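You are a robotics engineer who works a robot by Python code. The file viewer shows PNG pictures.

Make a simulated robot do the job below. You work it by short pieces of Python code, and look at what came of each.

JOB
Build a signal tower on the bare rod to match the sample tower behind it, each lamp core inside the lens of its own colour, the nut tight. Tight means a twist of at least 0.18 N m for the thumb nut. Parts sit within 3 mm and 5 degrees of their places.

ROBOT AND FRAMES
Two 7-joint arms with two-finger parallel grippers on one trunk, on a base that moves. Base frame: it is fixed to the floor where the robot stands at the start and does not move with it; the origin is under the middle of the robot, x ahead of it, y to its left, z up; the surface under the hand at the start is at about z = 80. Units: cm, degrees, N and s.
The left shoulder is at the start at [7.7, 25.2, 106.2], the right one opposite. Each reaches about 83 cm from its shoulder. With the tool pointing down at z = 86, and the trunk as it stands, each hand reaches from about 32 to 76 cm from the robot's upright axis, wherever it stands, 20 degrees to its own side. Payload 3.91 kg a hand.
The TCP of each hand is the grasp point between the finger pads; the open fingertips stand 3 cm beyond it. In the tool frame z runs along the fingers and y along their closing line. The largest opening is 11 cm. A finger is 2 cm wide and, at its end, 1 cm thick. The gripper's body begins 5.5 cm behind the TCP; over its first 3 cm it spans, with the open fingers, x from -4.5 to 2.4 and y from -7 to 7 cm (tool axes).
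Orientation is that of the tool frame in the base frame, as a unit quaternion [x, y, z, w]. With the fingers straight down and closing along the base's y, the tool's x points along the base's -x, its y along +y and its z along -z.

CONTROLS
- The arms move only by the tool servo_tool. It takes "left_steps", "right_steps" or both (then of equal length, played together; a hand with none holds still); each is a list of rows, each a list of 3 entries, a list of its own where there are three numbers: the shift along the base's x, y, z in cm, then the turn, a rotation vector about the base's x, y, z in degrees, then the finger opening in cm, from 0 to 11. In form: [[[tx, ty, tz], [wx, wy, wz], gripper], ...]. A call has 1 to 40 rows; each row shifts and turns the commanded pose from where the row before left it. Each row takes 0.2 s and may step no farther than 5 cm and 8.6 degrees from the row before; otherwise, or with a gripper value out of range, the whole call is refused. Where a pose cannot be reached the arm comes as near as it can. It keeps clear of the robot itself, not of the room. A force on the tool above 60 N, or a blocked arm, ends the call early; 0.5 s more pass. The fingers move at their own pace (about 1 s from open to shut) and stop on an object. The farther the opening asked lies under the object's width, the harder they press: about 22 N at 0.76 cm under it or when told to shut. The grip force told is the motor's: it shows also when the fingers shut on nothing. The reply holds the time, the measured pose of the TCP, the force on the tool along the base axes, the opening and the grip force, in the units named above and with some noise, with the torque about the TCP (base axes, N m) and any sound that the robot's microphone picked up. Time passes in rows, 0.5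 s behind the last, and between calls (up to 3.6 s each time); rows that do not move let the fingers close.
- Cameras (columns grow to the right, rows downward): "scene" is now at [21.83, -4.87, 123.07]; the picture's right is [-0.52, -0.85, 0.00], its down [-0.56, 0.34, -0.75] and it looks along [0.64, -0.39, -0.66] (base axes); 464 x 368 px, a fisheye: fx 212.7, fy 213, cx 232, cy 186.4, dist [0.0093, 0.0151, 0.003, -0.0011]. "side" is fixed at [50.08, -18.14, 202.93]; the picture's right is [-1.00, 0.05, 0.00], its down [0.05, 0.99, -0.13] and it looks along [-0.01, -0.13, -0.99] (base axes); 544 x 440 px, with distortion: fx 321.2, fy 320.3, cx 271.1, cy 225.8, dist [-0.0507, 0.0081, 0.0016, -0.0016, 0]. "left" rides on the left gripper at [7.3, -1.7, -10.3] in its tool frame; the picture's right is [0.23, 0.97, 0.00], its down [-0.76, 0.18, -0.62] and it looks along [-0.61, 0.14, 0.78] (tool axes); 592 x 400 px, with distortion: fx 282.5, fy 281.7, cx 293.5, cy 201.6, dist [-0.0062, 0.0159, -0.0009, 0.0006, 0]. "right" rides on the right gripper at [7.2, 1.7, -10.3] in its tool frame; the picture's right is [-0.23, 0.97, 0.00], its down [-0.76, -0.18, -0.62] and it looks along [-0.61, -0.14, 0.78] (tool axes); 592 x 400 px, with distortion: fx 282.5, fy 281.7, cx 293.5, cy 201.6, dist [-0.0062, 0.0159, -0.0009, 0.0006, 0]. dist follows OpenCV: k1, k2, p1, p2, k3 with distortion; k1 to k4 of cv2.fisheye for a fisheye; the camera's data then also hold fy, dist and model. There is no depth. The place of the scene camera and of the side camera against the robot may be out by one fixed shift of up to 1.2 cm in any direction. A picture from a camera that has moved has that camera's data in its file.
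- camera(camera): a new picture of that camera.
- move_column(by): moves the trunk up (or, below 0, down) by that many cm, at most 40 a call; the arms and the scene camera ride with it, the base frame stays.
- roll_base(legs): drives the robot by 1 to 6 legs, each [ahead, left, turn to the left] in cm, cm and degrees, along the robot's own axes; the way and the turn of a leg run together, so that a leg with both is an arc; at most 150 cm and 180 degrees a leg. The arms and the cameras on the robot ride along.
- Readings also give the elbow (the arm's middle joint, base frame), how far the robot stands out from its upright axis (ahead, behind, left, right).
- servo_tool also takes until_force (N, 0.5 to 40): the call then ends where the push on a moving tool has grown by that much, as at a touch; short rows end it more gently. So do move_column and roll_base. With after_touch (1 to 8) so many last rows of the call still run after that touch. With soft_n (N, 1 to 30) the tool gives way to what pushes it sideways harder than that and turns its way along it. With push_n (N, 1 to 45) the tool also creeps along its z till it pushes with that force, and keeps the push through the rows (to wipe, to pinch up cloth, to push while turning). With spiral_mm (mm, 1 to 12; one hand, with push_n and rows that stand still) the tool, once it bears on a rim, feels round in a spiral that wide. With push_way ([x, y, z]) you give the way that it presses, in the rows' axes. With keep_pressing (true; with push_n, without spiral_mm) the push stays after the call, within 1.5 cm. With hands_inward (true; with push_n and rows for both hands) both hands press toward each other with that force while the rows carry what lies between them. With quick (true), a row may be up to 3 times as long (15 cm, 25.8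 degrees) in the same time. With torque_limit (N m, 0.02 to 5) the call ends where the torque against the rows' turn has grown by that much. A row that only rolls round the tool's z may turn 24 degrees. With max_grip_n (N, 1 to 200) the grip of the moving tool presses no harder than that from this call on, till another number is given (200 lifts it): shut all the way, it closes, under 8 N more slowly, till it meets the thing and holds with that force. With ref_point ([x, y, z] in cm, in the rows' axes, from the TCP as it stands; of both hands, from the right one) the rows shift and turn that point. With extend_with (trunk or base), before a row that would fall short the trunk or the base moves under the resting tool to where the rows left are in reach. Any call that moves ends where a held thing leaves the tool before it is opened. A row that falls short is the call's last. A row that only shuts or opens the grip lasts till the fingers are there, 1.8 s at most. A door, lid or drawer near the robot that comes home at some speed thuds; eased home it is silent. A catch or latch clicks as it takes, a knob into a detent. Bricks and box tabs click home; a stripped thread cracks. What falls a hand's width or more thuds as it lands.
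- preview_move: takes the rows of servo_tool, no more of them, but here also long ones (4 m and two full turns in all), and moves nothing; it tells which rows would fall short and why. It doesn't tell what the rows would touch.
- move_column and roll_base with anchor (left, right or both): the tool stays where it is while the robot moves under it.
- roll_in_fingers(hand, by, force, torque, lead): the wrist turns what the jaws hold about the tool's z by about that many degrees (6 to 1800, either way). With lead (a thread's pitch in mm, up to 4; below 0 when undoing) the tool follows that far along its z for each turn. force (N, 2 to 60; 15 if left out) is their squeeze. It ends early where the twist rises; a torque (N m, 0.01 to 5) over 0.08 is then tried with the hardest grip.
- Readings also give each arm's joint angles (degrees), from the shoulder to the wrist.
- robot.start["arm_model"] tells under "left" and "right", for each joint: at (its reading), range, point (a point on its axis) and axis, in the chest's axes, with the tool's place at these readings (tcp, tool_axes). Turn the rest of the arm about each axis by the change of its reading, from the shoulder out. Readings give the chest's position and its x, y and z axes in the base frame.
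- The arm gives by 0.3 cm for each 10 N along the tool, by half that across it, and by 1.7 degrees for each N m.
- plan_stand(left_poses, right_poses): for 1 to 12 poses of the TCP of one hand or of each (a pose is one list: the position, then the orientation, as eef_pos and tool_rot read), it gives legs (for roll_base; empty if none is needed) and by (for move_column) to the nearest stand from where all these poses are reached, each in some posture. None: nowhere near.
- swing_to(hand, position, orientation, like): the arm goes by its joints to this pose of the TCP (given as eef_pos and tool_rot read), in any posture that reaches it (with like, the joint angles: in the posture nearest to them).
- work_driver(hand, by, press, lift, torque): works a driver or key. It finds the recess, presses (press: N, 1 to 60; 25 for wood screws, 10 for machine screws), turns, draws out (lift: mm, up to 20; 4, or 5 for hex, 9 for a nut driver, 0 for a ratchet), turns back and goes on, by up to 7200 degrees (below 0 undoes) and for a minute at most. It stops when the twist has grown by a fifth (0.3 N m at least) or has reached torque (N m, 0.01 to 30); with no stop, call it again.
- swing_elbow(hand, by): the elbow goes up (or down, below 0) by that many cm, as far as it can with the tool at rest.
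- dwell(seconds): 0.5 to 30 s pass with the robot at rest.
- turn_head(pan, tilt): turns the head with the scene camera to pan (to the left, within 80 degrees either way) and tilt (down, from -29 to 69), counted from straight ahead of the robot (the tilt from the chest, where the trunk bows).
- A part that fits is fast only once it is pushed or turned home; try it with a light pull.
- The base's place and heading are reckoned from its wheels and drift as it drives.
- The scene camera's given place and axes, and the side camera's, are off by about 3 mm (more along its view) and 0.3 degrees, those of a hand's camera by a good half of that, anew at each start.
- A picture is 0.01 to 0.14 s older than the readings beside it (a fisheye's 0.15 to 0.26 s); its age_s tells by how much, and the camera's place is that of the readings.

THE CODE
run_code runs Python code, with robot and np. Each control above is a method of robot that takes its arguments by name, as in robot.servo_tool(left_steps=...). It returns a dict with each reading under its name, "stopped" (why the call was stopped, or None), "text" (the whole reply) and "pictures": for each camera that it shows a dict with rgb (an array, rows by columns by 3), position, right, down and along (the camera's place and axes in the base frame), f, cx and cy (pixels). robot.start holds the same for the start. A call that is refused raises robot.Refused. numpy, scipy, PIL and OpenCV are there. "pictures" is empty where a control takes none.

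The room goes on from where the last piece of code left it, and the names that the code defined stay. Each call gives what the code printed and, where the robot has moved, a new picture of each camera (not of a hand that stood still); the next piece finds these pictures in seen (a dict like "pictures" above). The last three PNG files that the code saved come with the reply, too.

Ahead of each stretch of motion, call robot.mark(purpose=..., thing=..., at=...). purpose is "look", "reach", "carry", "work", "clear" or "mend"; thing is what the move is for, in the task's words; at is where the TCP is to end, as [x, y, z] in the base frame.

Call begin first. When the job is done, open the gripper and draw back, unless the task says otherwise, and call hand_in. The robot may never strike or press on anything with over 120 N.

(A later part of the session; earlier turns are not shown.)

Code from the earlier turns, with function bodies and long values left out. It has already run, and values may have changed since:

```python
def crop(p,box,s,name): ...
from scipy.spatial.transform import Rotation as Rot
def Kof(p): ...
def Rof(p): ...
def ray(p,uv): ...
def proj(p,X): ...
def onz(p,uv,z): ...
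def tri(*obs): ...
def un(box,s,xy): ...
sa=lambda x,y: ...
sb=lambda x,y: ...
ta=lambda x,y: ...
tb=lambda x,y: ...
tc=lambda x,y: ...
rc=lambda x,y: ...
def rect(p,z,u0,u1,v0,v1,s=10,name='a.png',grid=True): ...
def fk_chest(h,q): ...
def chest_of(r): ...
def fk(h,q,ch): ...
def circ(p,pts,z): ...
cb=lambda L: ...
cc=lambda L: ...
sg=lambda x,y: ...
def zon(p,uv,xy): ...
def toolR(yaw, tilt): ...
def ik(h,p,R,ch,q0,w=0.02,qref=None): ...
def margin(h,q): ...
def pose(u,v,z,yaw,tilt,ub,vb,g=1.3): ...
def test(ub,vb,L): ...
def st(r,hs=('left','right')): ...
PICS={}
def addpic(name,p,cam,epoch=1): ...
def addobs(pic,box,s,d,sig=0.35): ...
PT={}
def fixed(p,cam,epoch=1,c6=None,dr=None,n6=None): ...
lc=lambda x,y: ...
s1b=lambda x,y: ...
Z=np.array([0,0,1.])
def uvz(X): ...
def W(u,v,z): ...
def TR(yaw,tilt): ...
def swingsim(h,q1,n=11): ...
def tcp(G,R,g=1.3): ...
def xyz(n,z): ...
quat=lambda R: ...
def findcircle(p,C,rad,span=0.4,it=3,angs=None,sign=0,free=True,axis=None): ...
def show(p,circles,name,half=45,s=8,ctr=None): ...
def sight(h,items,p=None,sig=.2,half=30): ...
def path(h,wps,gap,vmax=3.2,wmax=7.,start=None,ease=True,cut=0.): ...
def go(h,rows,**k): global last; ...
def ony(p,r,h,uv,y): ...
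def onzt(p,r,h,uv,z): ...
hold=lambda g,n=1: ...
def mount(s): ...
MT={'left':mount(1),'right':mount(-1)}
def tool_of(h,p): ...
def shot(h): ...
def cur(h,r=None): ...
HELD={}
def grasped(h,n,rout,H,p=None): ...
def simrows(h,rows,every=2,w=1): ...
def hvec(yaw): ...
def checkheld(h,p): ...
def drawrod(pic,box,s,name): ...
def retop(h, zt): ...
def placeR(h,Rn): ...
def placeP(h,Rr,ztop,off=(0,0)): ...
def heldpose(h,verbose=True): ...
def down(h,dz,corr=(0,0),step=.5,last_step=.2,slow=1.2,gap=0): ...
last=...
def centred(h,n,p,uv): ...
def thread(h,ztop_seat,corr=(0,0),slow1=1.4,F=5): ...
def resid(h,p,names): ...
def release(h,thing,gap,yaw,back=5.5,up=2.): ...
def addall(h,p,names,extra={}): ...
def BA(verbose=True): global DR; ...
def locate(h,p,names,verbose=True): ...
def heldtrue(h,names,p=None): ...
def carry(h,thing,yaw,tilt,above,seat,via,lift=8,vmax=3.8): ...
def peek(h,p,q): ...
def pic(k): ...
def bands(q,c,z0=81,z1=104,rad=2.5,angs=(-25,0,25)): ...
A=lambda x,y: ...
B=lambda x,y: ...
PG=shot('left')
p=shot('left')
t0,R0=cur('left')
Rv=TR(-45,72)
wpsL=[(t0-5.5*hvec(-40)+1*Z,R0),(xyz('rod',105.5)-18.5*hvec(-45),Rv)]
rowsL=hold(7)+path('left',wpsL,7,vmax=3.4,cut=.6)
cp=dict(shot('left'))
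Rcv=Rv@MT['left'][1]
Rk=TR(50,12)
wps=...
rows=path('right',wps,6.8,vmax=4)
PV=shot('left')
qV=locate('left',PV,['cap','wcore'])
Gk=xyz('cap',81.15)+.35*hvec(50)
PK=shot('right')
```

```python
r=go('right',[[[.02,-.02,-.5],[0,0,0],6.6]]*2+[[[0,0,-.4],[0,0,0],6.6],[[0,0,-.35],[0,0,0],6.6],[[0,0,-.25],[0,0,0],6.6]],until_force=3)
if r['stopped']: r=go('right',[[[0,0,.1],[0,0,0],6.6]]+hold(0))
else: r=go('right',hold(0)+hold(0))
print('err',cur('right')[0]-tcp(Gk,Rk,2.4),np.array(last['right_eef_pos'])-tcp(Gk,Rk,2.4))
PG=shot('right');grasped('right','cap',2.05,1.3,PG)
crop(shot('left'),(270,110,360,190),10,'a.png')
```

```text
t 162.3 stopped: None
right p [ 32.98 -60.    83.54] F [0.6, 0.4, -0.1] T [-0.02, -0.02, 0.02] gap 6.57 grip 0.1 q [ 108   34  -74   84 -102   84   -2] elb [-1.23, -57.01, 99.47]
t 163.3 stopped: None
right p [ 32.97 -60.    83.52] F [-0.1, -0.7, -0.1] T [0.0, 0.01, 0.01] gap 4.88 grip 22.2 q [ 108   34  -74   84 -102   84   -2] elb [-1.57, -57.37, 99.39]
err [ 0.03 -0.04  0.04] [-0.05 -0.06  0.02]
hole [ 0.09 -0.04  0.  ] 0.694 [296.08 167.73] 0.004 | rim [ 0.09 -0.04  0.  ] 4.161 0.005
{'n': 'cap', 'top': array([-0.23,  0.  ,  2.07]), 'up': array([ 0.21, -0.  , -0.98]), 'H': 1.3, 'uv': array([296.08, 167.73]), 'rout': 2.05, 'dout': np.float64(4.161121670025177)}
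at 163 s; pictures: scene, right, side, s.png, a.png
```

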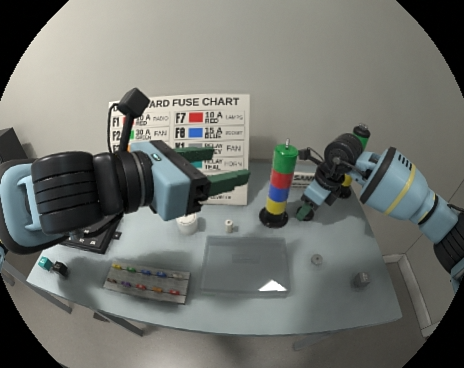

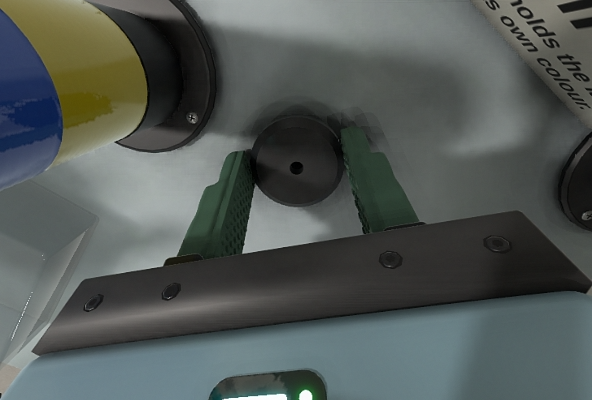

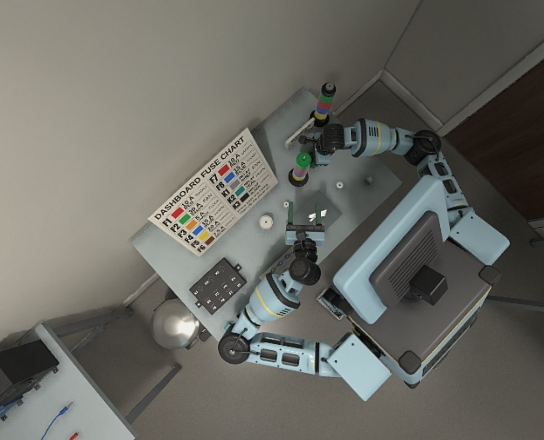

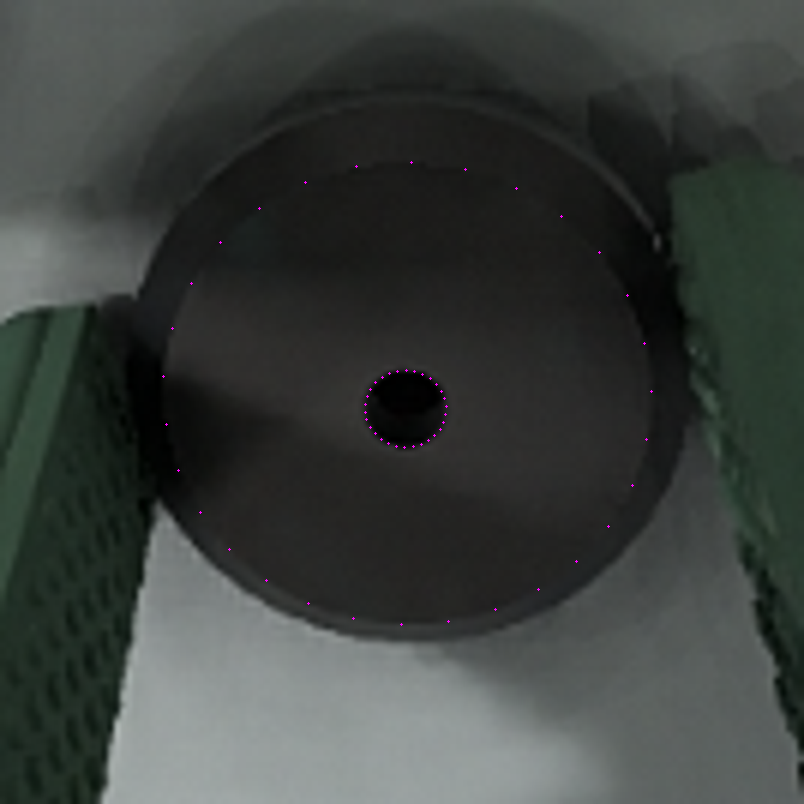

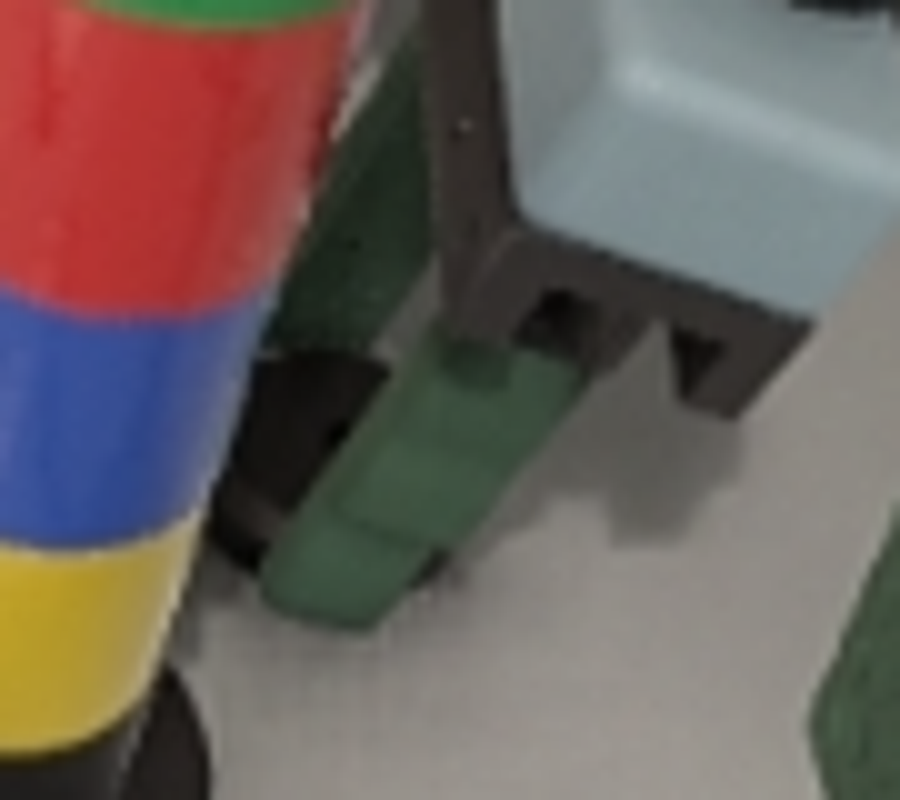

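```python
r=carry('right','cap',35,12,1.3+.55,102.25,[],lift=24,vmax=3.6)
p=shot('right');checkheld('right',p);top,bot,q=heldtrue('right',['wlens','wcore'],p)
print('reading-camera',np.array(last['right_eef_pos'])-tool_of('right',p)[0])
q2=dict(q);q2['rgb']=np.clip(255*(q['rgb']/255.)**.6,0,255).astype(np.uint8)
show(q2,[(top,.35),(top,2.08),(top-Z*.4,2.5),(xyz('rod',100.95),2.5),(PT['rod'],.2)],'s.png',70,7,ctr=(298,155))
pl=shot('left');ql=fixed(pl,'left');show(ql,[(PT['rod'],.3),(bot,2.5)],'a.png',50,9,ctr=(302,45))
```

```text
15 every row is in reach
t 166.5 stopped: None
right p [ 38.95 -53.14 107.43] F [0.0, -0.5, -0.2] T [-0.02, 0.0, -0.01] gap 4.88 grip 22.2 q [134  19 -73  73 -90 102  20] elb [6.79, -53.52, 113.8]
top-rod [-0.02 -0.03] z 105.42 | bottom-rod [-0.02 -0.04] z 104.12 | lean [0.06 0.18]
held hole moved [0. 0. 0.] dia 0.694 [-0.06 -0.06] 0.014
landmarks ['wlens', 'wcore'] pose fix [ 0.04 -0.    0.02 -0.01  0.06  0.02] px 0.08575046442356893
TRUE top-rod [-0.05 -0.07] z 105.4 | bottom-rod [-0.06 -0.08] z 104.1 | lean [0.09 0.23]
reading-camera [ 0.12 -0.12 -0.07]
at 167 s; pictures: scene, right, side, s.png, a.png
```

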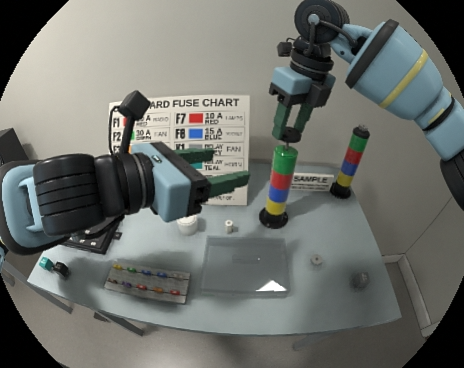

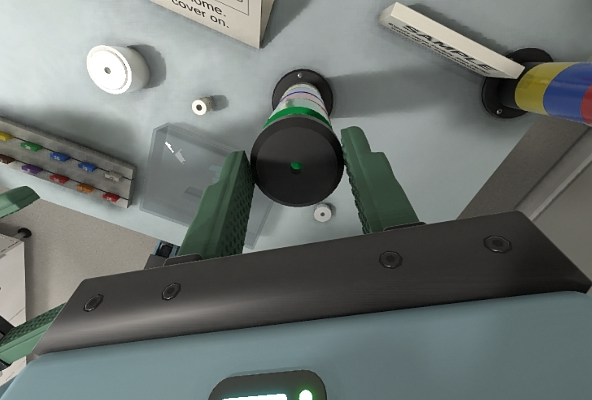

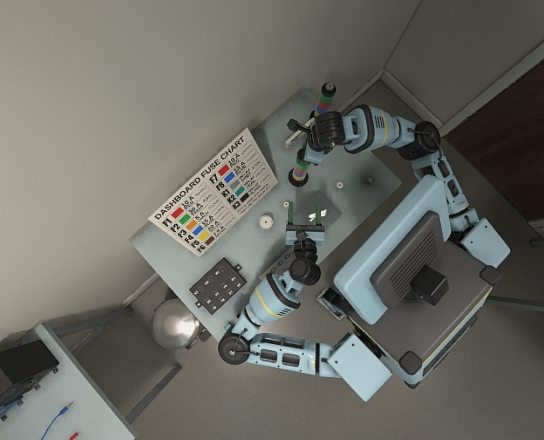

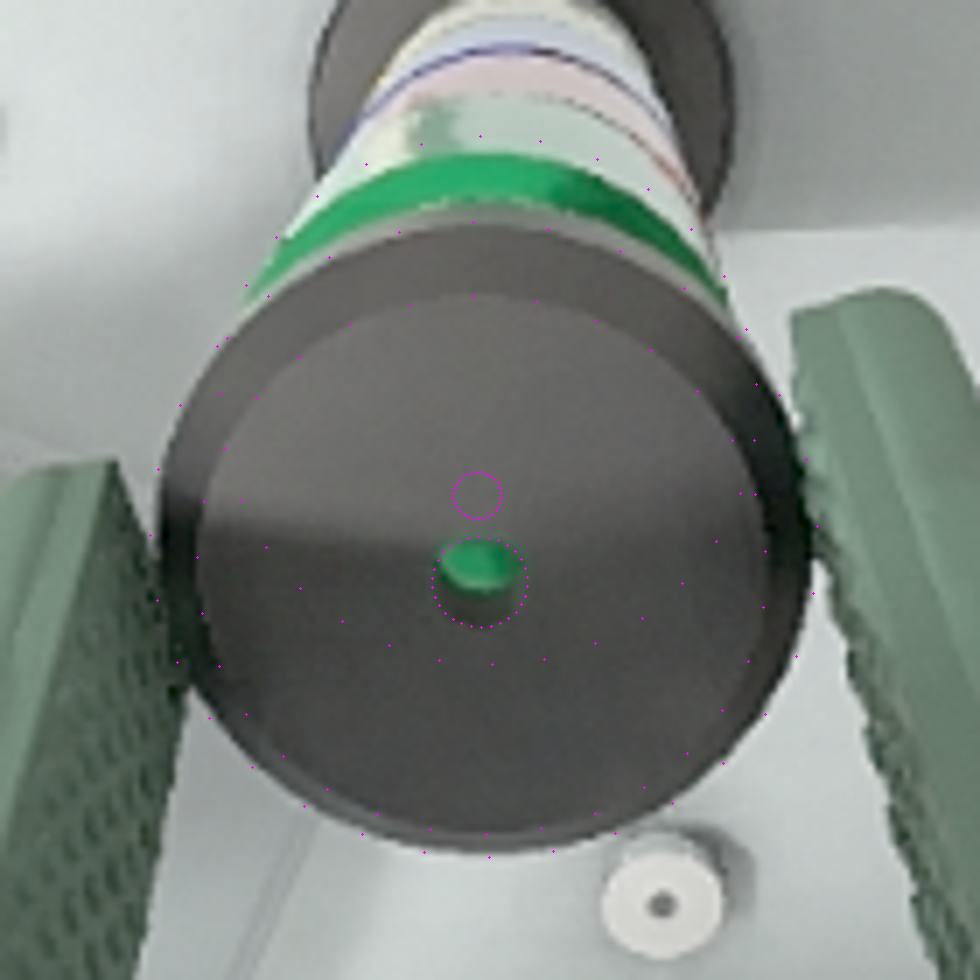

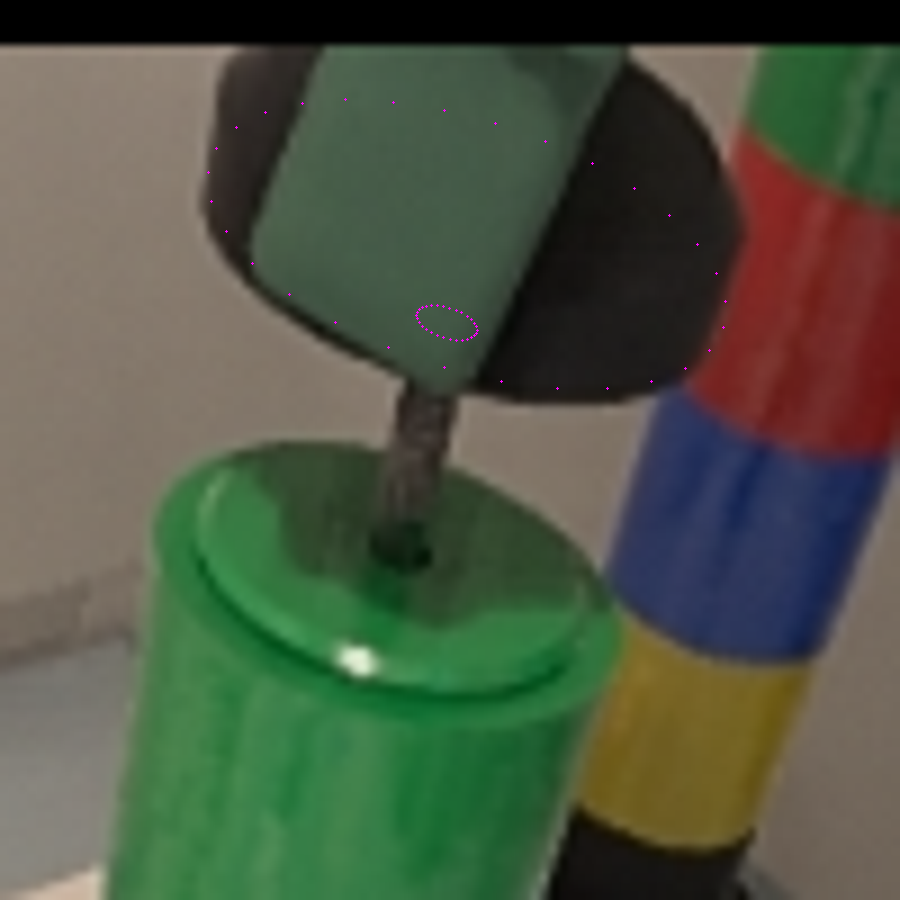

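```python
top,bot=thread('right',102.15,(-.02,.08),slow1=1.9,F=6)
p=shot('right');top,bot,q=heldtrue('right',['wlens','wcore'],p)
crop(shot('left'),(255,5,350,100),10,'s.png')
```

```text
t 170.1 stopped: stopped in row 15 (right hand): the force on the tool changed by as much as was asked; the commanded pose now lies on the row's line, as far along as the tool got
right p [ 38.82 -53.11 104.24] F [0.1, -0.4, 1.3] T [0.01, -0.04, -0.01] gap 4.88 grip 22.0 q [130  21 -74  77 -92  99  22] elb [6.31, -54.34, 112.15]
  > stopped in row 15 (right hand): the force on the tool changed by as much as was asked; the commanded pose now lies on the row's line, as far along as the tool got
top-rod [0.08 0.07] z 102.22 | bottom-rod [0.08 0.06] z 100.92 | lean [0.06 0.32]
landmarks ['wlens', 'wcore'] pose fix [ 0.03  0.06  0.01 -0.07  0.03 -0.01] px 0.20359915146400454
TRUE top-rod [-0.    0.07] z 102.24 | bottom-rod [-0.01  0.06] z 100.94 | lean [0.12 0.31]
at 170 s; pictures: scene, right, side, s.png
```

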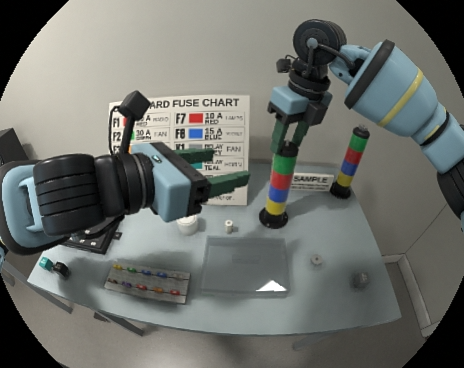

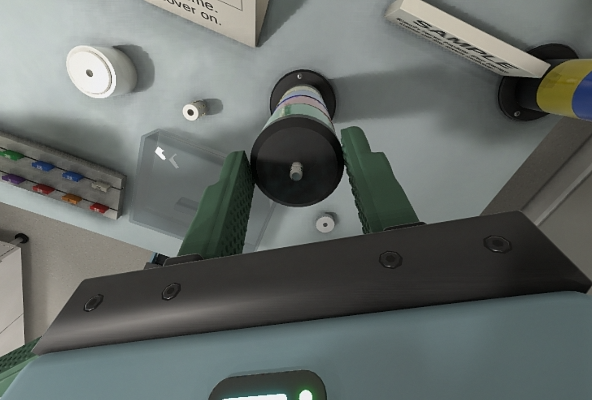

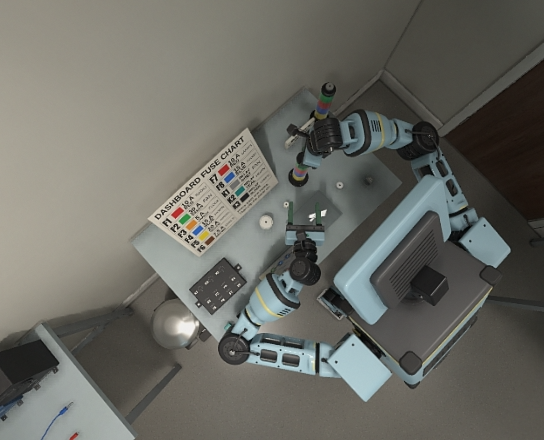

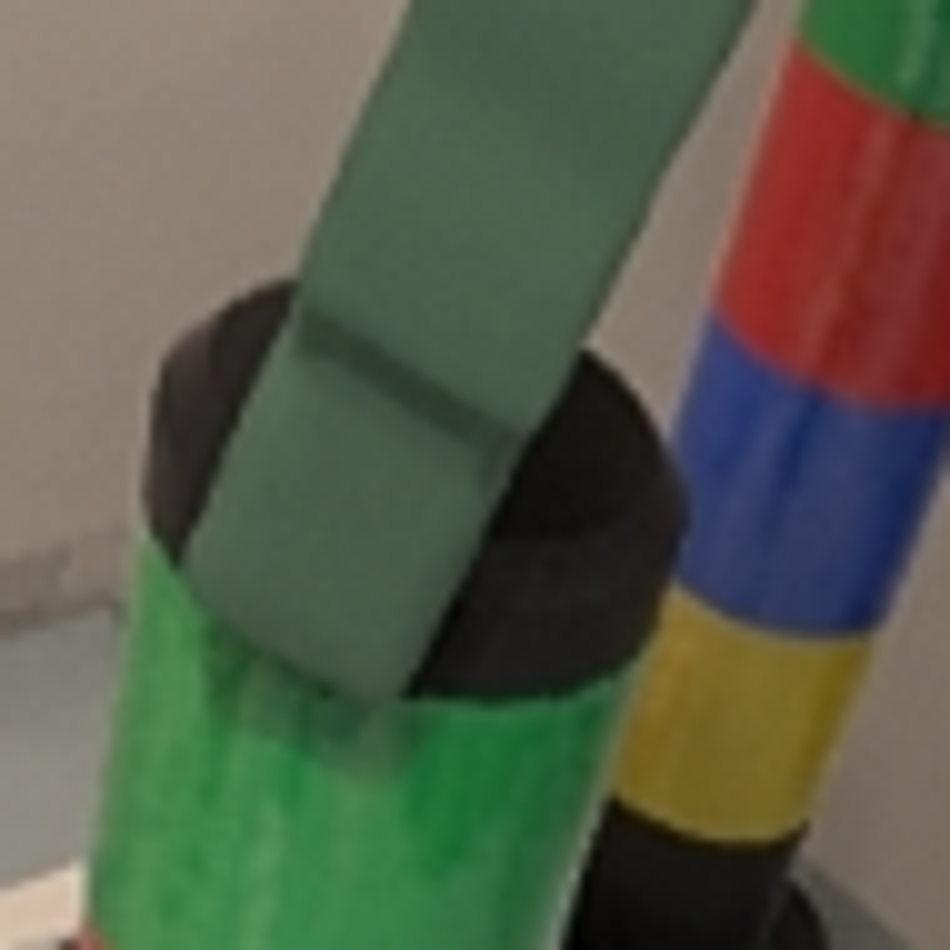

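```python
ch=chest_of(last);t0,R0=cur('right');Rn=TR(85,0)
s0=(t0+3.2*Z,R0)
wps=[s0,(W(-12,57,103),TR(55,6)),(xyz('nut',89),TR(80,0)),(xyz('nut',83.3),Rn),(xyz('nut',92),Rn),(W(-10.5,59,107.5),TR(115,0)),(xyz('rod',108),TR(132,0)),(xyz('rod',106),TR(132,0))]
rows=path('right',wps,4,vmax=4);simrows('right',rows,2);print(robot.preview_move(right_steps=rows)['text'])
print(robot.preview_move(right_steps=rows+[[[0,0,0],[0,0,-60],4]]*4)['text'])
crop(PV,(290,25,315,60),28,'s.png')
```

```text
0 tcp [ -6.3  65.4 106.5] wrist [ -9.  62. 125.] elb [-31.  45. 113.] [133.  20. -73.  75. -90. 101.  22.] 0.0 0.0
2 tcp [ -9.5  60.6 104.9] wrist [-11.  59. 124.] elb [-36.  43. 112.] [131.  28. -72.  88. -86. 104.  16.] 0.0 0.0
4 tcp [-12.6  56.1 100.6] wrist [-14.  55. 120.] elb [-40.  42. 109.] [126.  36. -73. 102. -84. 104.   8.] 0.0 0.0
6 tcp [-14.4  53.5  93.4] wrist [-15.  53. 112.] elb [-42.  40. 106.] [119.  41. -76. 110. -88. 100.  -2.] 0.0 0.0
8 tcp [-15.5  52.   85.9] wrist [-15.  52. 105.] elb [-43.  39. 103.] [113.  44. -81. 114. -95.  95. -12.] 0.0 0.0
10 tcp [-15.5  52.   88.5] wrist [-15.  52. 107.] elb [-43.  39. 104.] [115.  43. -80. 114. -92.  97. -14.] 0.0 0.0
12 tcp [-14.2  53.7  95.8] wrist [-14.  54. 115.] elb [-41.  41. 107.] [123.  39. -76. 108. -85. 103. -22.] 0.0 0.0
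14 tcp [-12.1  56.8 102.7] wrist [-12.  57. 122.] elb [-37.  43. 111.] [129.  31. -74.  95. -81. 109. -39.] 0.0 0.0
16 tcp [ -9.5  60.6 107.6] wrist [-10.  60. 127.] elb [-33.  44. 114.] [135.  22. -74.  79. -82. 113. -59.] 0.1 0.0
18 tcp [ -6.3  65.6 107.6] wrist [ -6.  65. 127.] elb [-26.  45. 115.] [136.  12. -76.  59. -86. 111. -81.] 0.1 0.1
19 tcp [ -6.3  65.6 106. ] wrist [ -6.  66. 125.] elb [-27.  45. 114.] [135.  12. -77.  61. -86. 110. -81.] 0.0 0.0
every row is in reach
every row is in reach
at 170 s; pictures: scene, side, s.png
```

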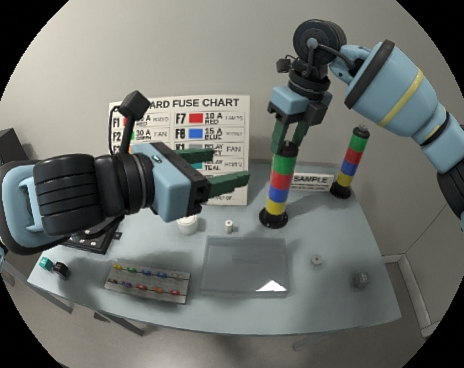

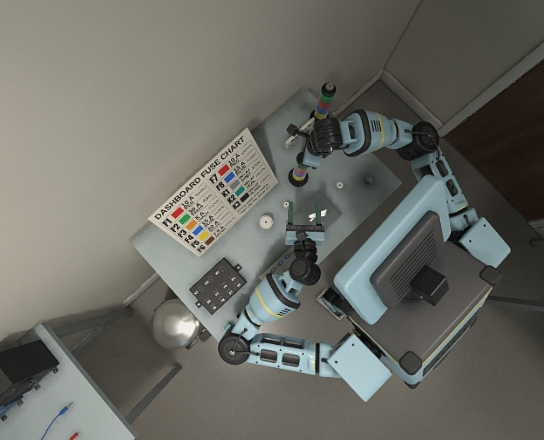

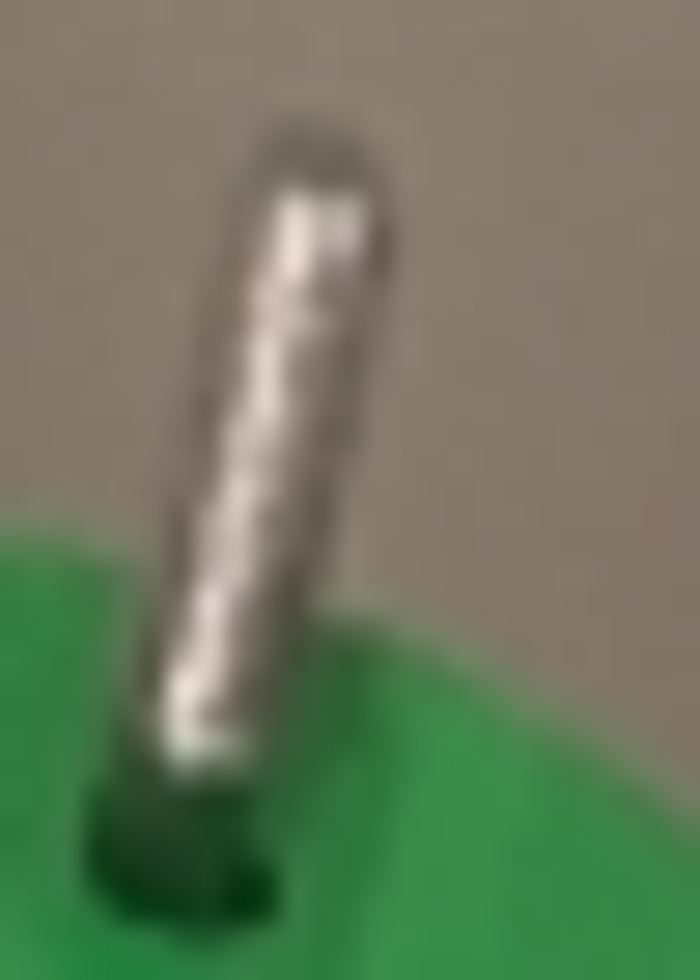

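```python
robot.mark(purpose='clear',thing='cap',at=(t0+3.2*Z-1.5*hvec(35)).round(1).tolist())
r=go('right',hold(6.4)+path('right',[(t0+3.2*Z-1.5*hvec(35),R0)],6.4,vmax=2.5))
PV2=shot('left')
robot.mark(purpose='reach',thing='thumb nut',at=xyz('nut',83.35).round(1).tolist())
wps=[(W(-12,57,103),TR(55,6)),(xyz('nut',89),TR(82,0)),(xyz('nut',85.6),Rn)]
r=go('right',path('right',wps,(6.4,4.2,.3),vmax=3.4,cut=.6))
PN=shot('right');q=fixed(PN,'right');t,Rt=tool_of('right',PN)
C,r_,uv,e=findcircle(q,PT['nut'],.32,span=.8,sign=1);C2,r2,uv2,e2=findcircle(q,C,1.3,span=.3);print('nut',C-PT['nut'],2*r_,e,C2-PT['nut'],2*r2,e2)
print('nut-tcp',C2-t,'reading-camera',np.array(last['right_eef_pos'])-t,Rot.from_matrix(Rt@Rn.T).as_rotvec(degrees=True))
show(q,[(C,r_),(C2,r2),(C2-Z*1.3,1.3)],'s.png',40,10);crop(PV2,(255,5,350,100),10,'a.png')
```

```text
t 171.5 stopped: None
right p [ 37.24 -52.66 107.57] F [0.5, 0.2, 0.4] T [0.01, 0.01, 0.0] gap 6.37 grip 0.0 q [133  22 -72  78 -89 102  23] elb [5.41, -54.36, 113.81]
t 174.0 stopped: None
right p [ 23.08 -49.1   85.32] F [-0.1, 0.0, 0.9] T [-0.02, -0.01, 0.0] gap 4.2 grip 0.1 q [113  44 -84 114 -96  93 -15] elb [-6.16, -58.42, 102.94]
nut [-0.14 -0.13  0.  ] 0.4365919032530883 0.021407852604651695 [-0.01 -0.07  0.  ] 2.614286046076419 0.014603807204070422
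nut-tcp [-0.06 -0.03 -3.91] reading-camera [-0.11 -0.03 -0.05] [-0.02  0.11  0.31]
at 174 s; pictures: scene, right, side, s.png, a.png
```

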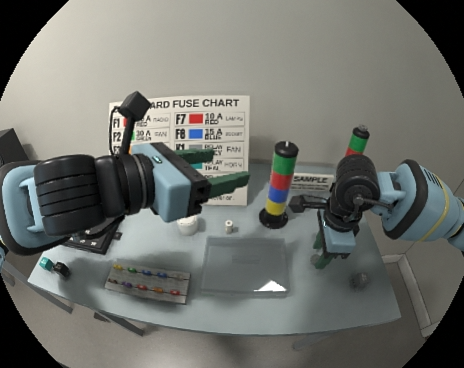

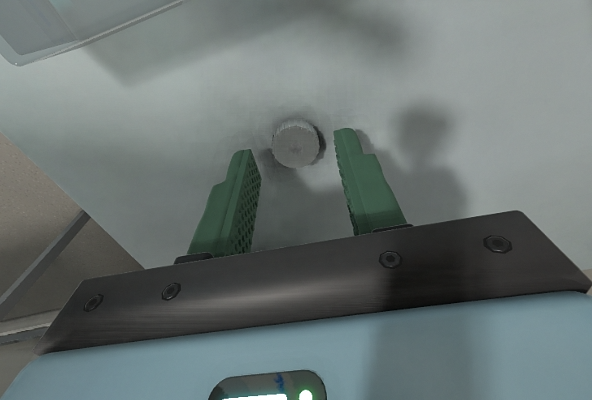

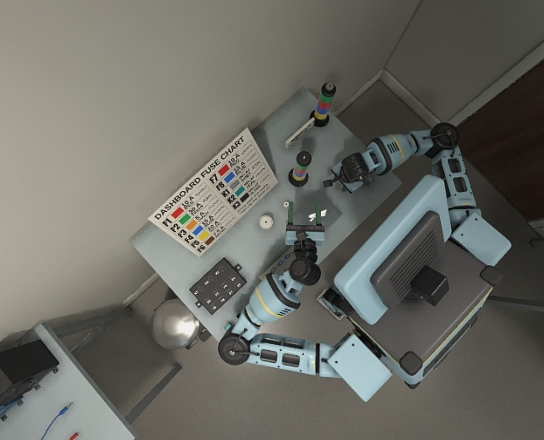

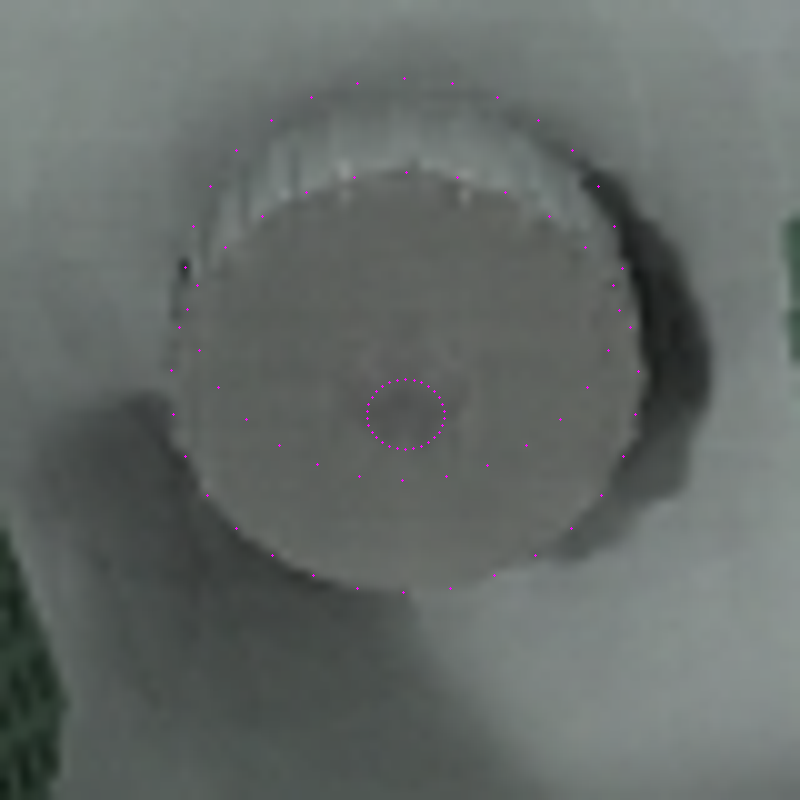

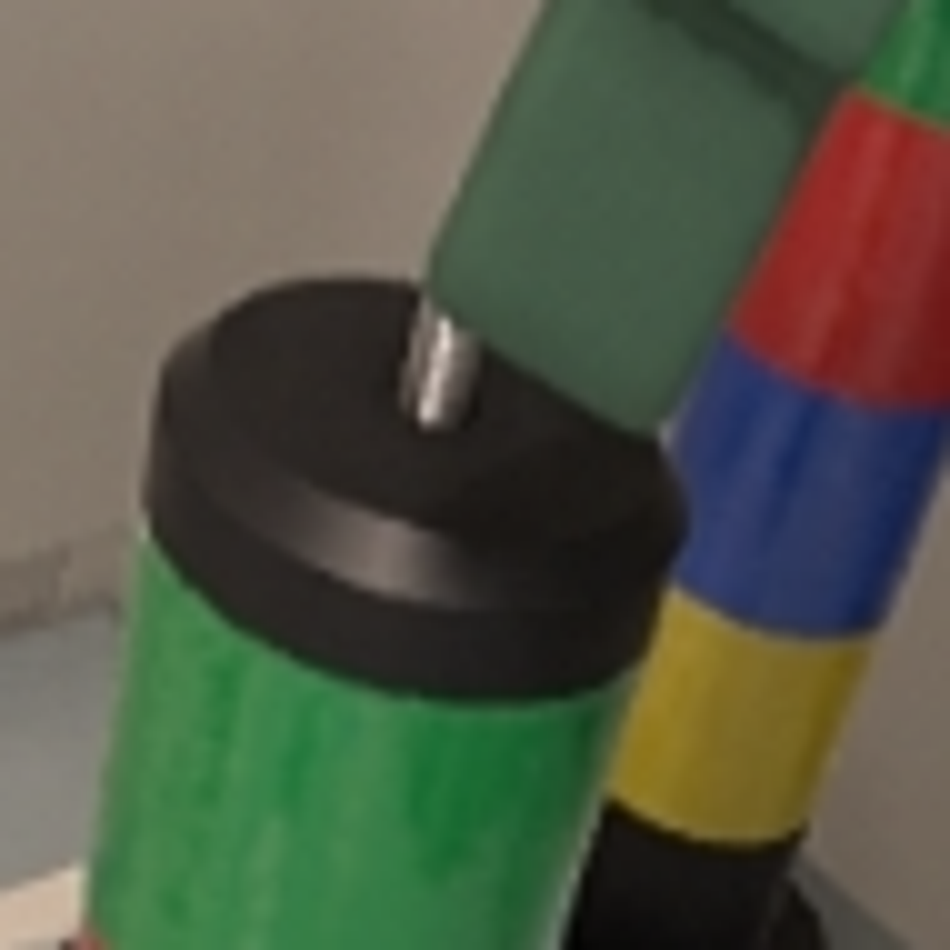

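```python
r=go('right',[[[-.03,-.01,-.5],[0,0,0],4.2]]*2+[[[0,0,-.35],[0,0,0],4.2],[[0,0,-.3],[0,0,0],4.2],[[0,0,-.2],[0,0,0],4.2]],until_force=3)
if r['stopped']: r=go('right',[[[0,0,.1],[0,0,0],4.2]]+hold(0))
else: r=go('right',hold(0))
PG=shot('right');q=fixed(PG,'right');t,Rt=tool_of('right',PG)
C2,r2,uv2,e2=findcircle(q,PT['nut']+[0,-.07,0],1.3,span=.3);print(C2-PT['nut'],2*r2,e2,'tool',Rt.T@(C2-t),'reading-camera',np.array(last['right_eef_pos'])-t)
HELD['right']=dict(n='nut',top=Rt.T@(C2-t),up=Rt.T@Z,H=1.25,uv=uv2);print(HELD['right'],np.degrees(HELD['right']['up']))
q2=dict(q);q2['rgb']=np.clip((q['rgb']-50.)*2.2,0,255).astype(np.uint8)
show(q2,[(C2,.33),(C2,r2),(C2-Z*1.2,1.3)],'s.png',45,10)
```

```text
t 175.4 stopped: None
right p [ 23.16 -49.32  83.62] F [-0.9, 0.3, 0.2] T [0.0, 0.02, 0.01] gap 4.2 grip 0.0 q [112  44 -84 113 -98  92 -15] elb [-6.75, -57.8, 102.31]
t 176.2 stopped: None
right p [ 23.17 -49.31  83.61] F [0.7, -0.9, 0.7] T [-0.02, -0.03, 0.0] gap 2.48 grip 21.9 q [112  44 -84 113 -98  92 -15] elb [-6.75, -57.8, 102.31]
[-0.01 -0.19  0.  ] 2.5867935860395113 0.01270916407338507 tool [ 0.03 -0.01  2.16] reading-camera [ 0.05 -0.06 -0.01]
{'n': 'nut', 'top': array([ 0.03, -0.01,  2.16]), 'up': array([-0., -0., -1.]), 'H': 1.25, 'uv': array([294.75, 162.7 ])} [ -0.01  -0.07 -57.3 ]
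at 176 s; pictures: scene, right, side, s.png
```

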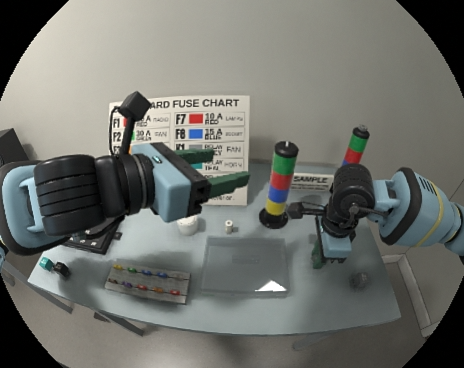

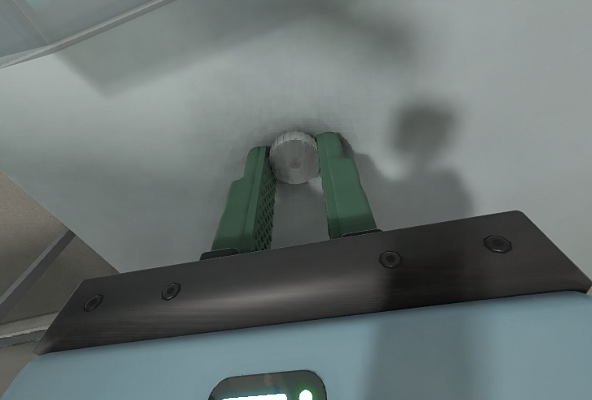

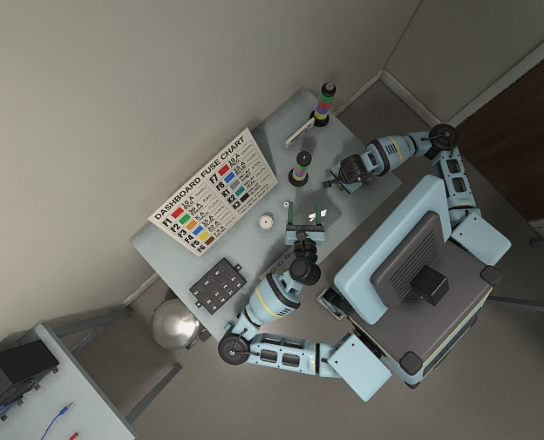

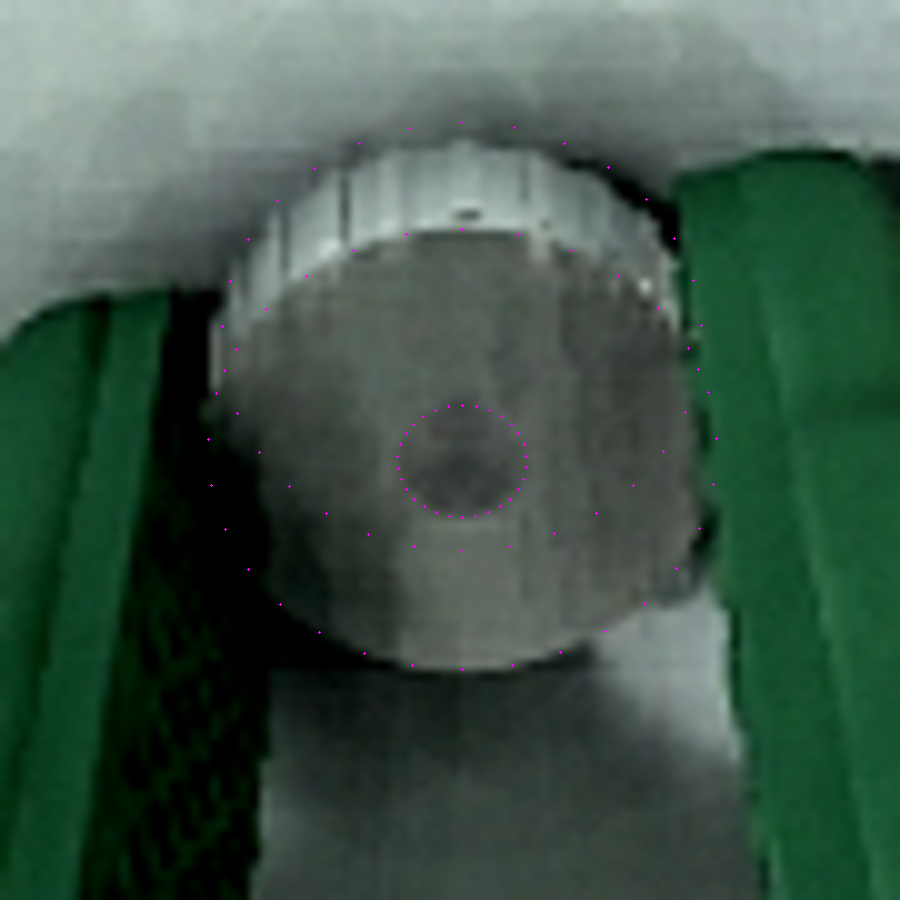

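```python
Rq=TR(132,0);t0,R0=cur('right');zr=PT['rod'][2]
pz=lambda zt:np.r_[PT['rod'][:2],zt+2.16]
wps=[(t0+Z*8,TR(88,0)),(W(-11,58.5,107.2),TR(112,0)),(pz(zr+1.25+1.3),Rq)]
rows=path('right',wps,0,vmax=3.8,cut=.6)+path('right',[(pz(zr+1.25+.5),Rq)],0,vmax=.45,start=wps[-1])
pv=robot.preview_move(right_steps=rows)['text'];print(len(rows),pv)
if pv.startswith('every'):
    robot.mark(purpose='carry',thing='thumb nut',at=pz(zr+1.15).round(1).tolist())
    r=go('right',rows);heldpose('right');print(r['text'])
    p=shot('right');top,bot,q=heldtrue('right',['wlens','wcore'],p)
    print('reading-camera',np.array(last['right_eef_pos'])-tool_of('right',p)[0])
    q2=dict(q);q2['rgb']=np.clip(255*(q['rgb']/255.)**.6,0,255).astype(np.uint8)
    show(q2,[(top,.33),(top,1.3),(xyz('rod',102.2),2.08),(xyz('rod',101.8),2.5),(PT['rod'],.2)],'s.png',60,8,ctr=(295,140))
    pl=shot('left');ql=fixed(pl,'left');show(ql,[(PT['rod'],.3),(top,1.3),(bot+Z*.25,1.3),(xyz('rod',102.2),.3)],'a.png',35,14,ctr=(303,36))
```

```text
14 every row is in reach
t 179.3 stopped: None
right p [ 38.79 -53.18 107.16] F [0.1, -0.5, -0.3] T [-0.01, 0.02, 0.02] gap 2.46 grip 22.3 q [142  12 -89  58 -76 105 -83] elb [9.23, -50.65, 118.18]
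top-rod [-0.07  0.01] z 105.04 | bottom-rod [-0.07  0.01] z 103.79 | lean [-0.04 -0.18]
t: 179.3
left_eef_pos: [39.96, -34.64, 105.42]
left_tool_rot: [-0.554, 0.588, -0.405, -0.428]
left_contact_force: [0.1, 0.4, 0.3]
left_torque: [0.01, -0.02, 0.02]
left_finger_gap: 7.0
left_grasp_force: 0.0
left_joint angles: [109.7, 44.1, -65.3, 137.3, -139.1, 57.7, 54.8]
left_elbow: [61.57, 4.73, 101.77]
right_eef_pos: [38.79, -53.18, 107.16]
right_tool_rot: [0.743, 0.669, 0.0, -0.002]
right_contact_force: [0.1, -0.5, -0.3]
right_torque: [-0.01, 0.02, 0.02]
right_finger_gap: 2.46
right_grasp_force: 22.3
right_joint angles: [142.3, 12.3, -88.8, 58.5, -75.6, 104.8, -83.1]
right_elbow: [9.23, -50.65, 118.18]
right joints allow a turn about the tool's z of: [260.0, -90.0]
trunk travel left (down, up): [-32.8, 18.7]
robot x, y, heading: [5.27, -2.31, -47.4]
stands out: [66.4, 31.2, 53.8, 36.2]
chest position: [8.82, -6.56, 107.33]
chest axes: [[0.571, -0.6237, -0.5338], [0.7376, 0.6753, -0.0001], [0.3605, -0.3937, 0.8456]]
head pan, tilt: [2.9, 41.1]
no landmarks
TRUE top-rod [-0.07  0.01] z 105.04 | bottom-rod [-0.07  0.01] z 103.79 | lean [-0.05 -0.18]
reading-camera [-0.2  -0.12 -0.04]
at 179 s; pictures: scene, right, side, s.png, a.png
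```

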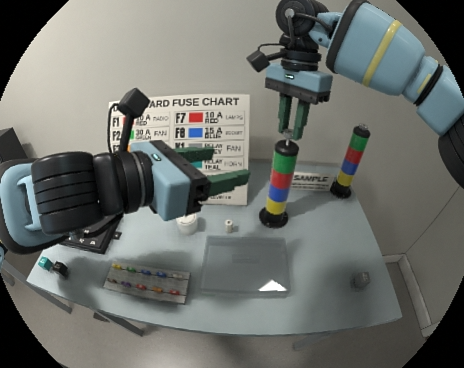

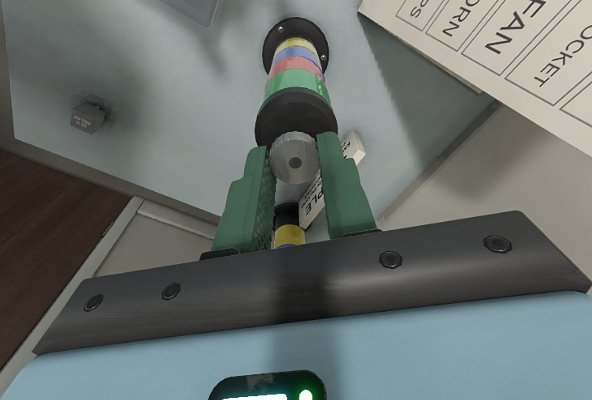

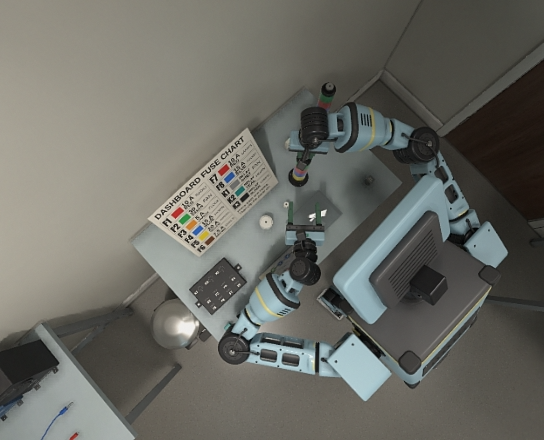

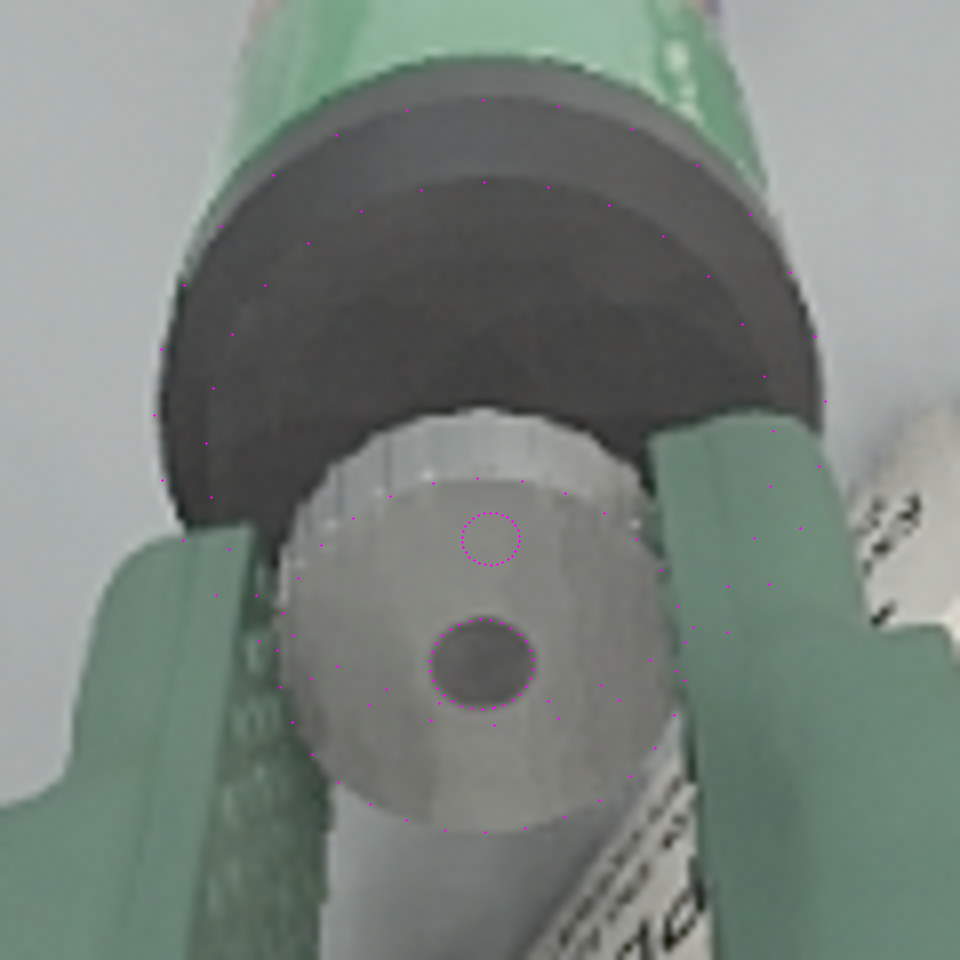

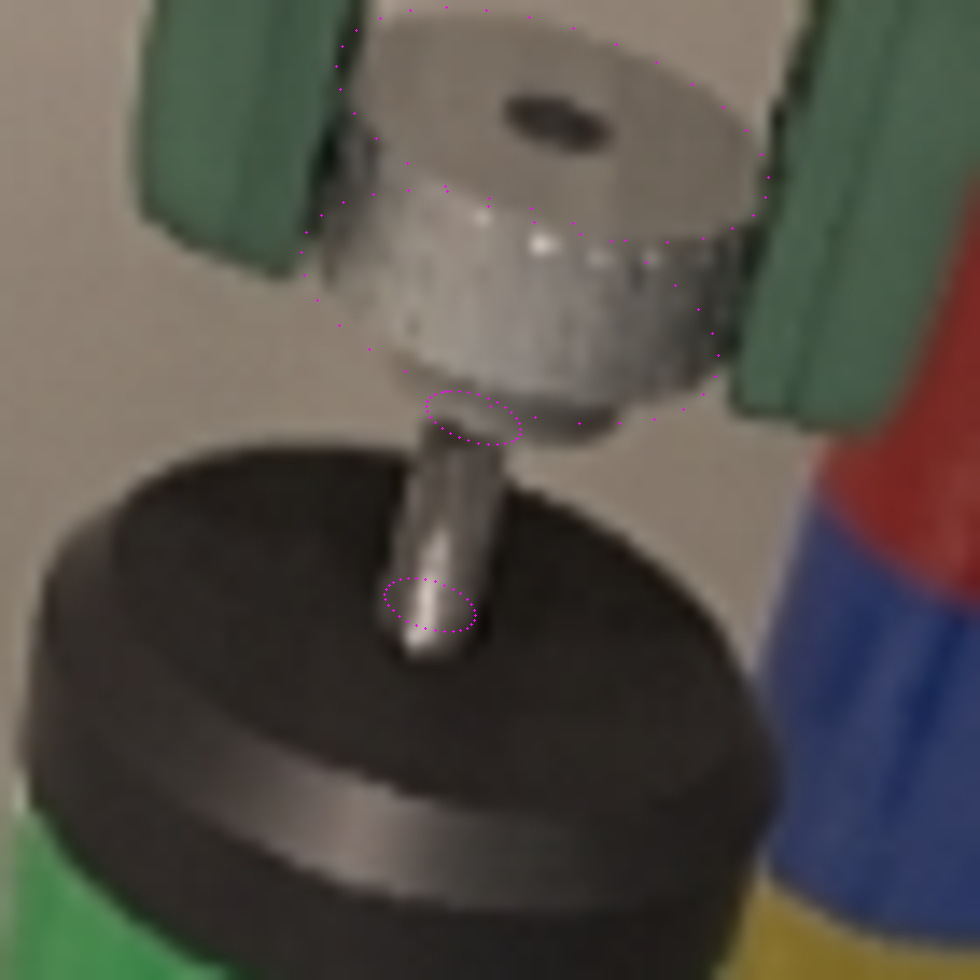

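```python
r=go('right',[[[.10,0,-.05],[0,0,0],0]]+[[[0,0,-.12],[0,0,0],0]]*10,until_force=3.5)
top,bot=heldpose('right')
def leftlook(name='s.png'):
    pl=shot('left');ql=fixed(pl,'left');ql2=dict(ql);ql2['rgb']=np.clip(255*(ql['rgb']/255.)**.7,0,255).astype(np.uint8)
    show(ql2,[(xyz('rod',102.1),.3)],name,35,14,ctr=(303,38));return ql
ql=leftlook('a.png');p=shot('right');crop(p,(250,100,340,200),9,'s.png')
```

```text
t 181.7 stopped: None
right p [ 39.02 -53.17 105.98] F [0.9, -1.3, 1.6] T [-0.05, 0.0, 0.0] gap 2.45 grip 22.0 q [141  13 -89  60 -76 104 -82] elb [9.34, -50.88, 116.98]
top-rod [ 0.04 -0.02] z 103.94 | bottom-rod [ 0.04 -0.01] z 102.69 | lean [-0.03 -0.22]
at 182 s; pictures: scene, right, side, a.png, s.png
```

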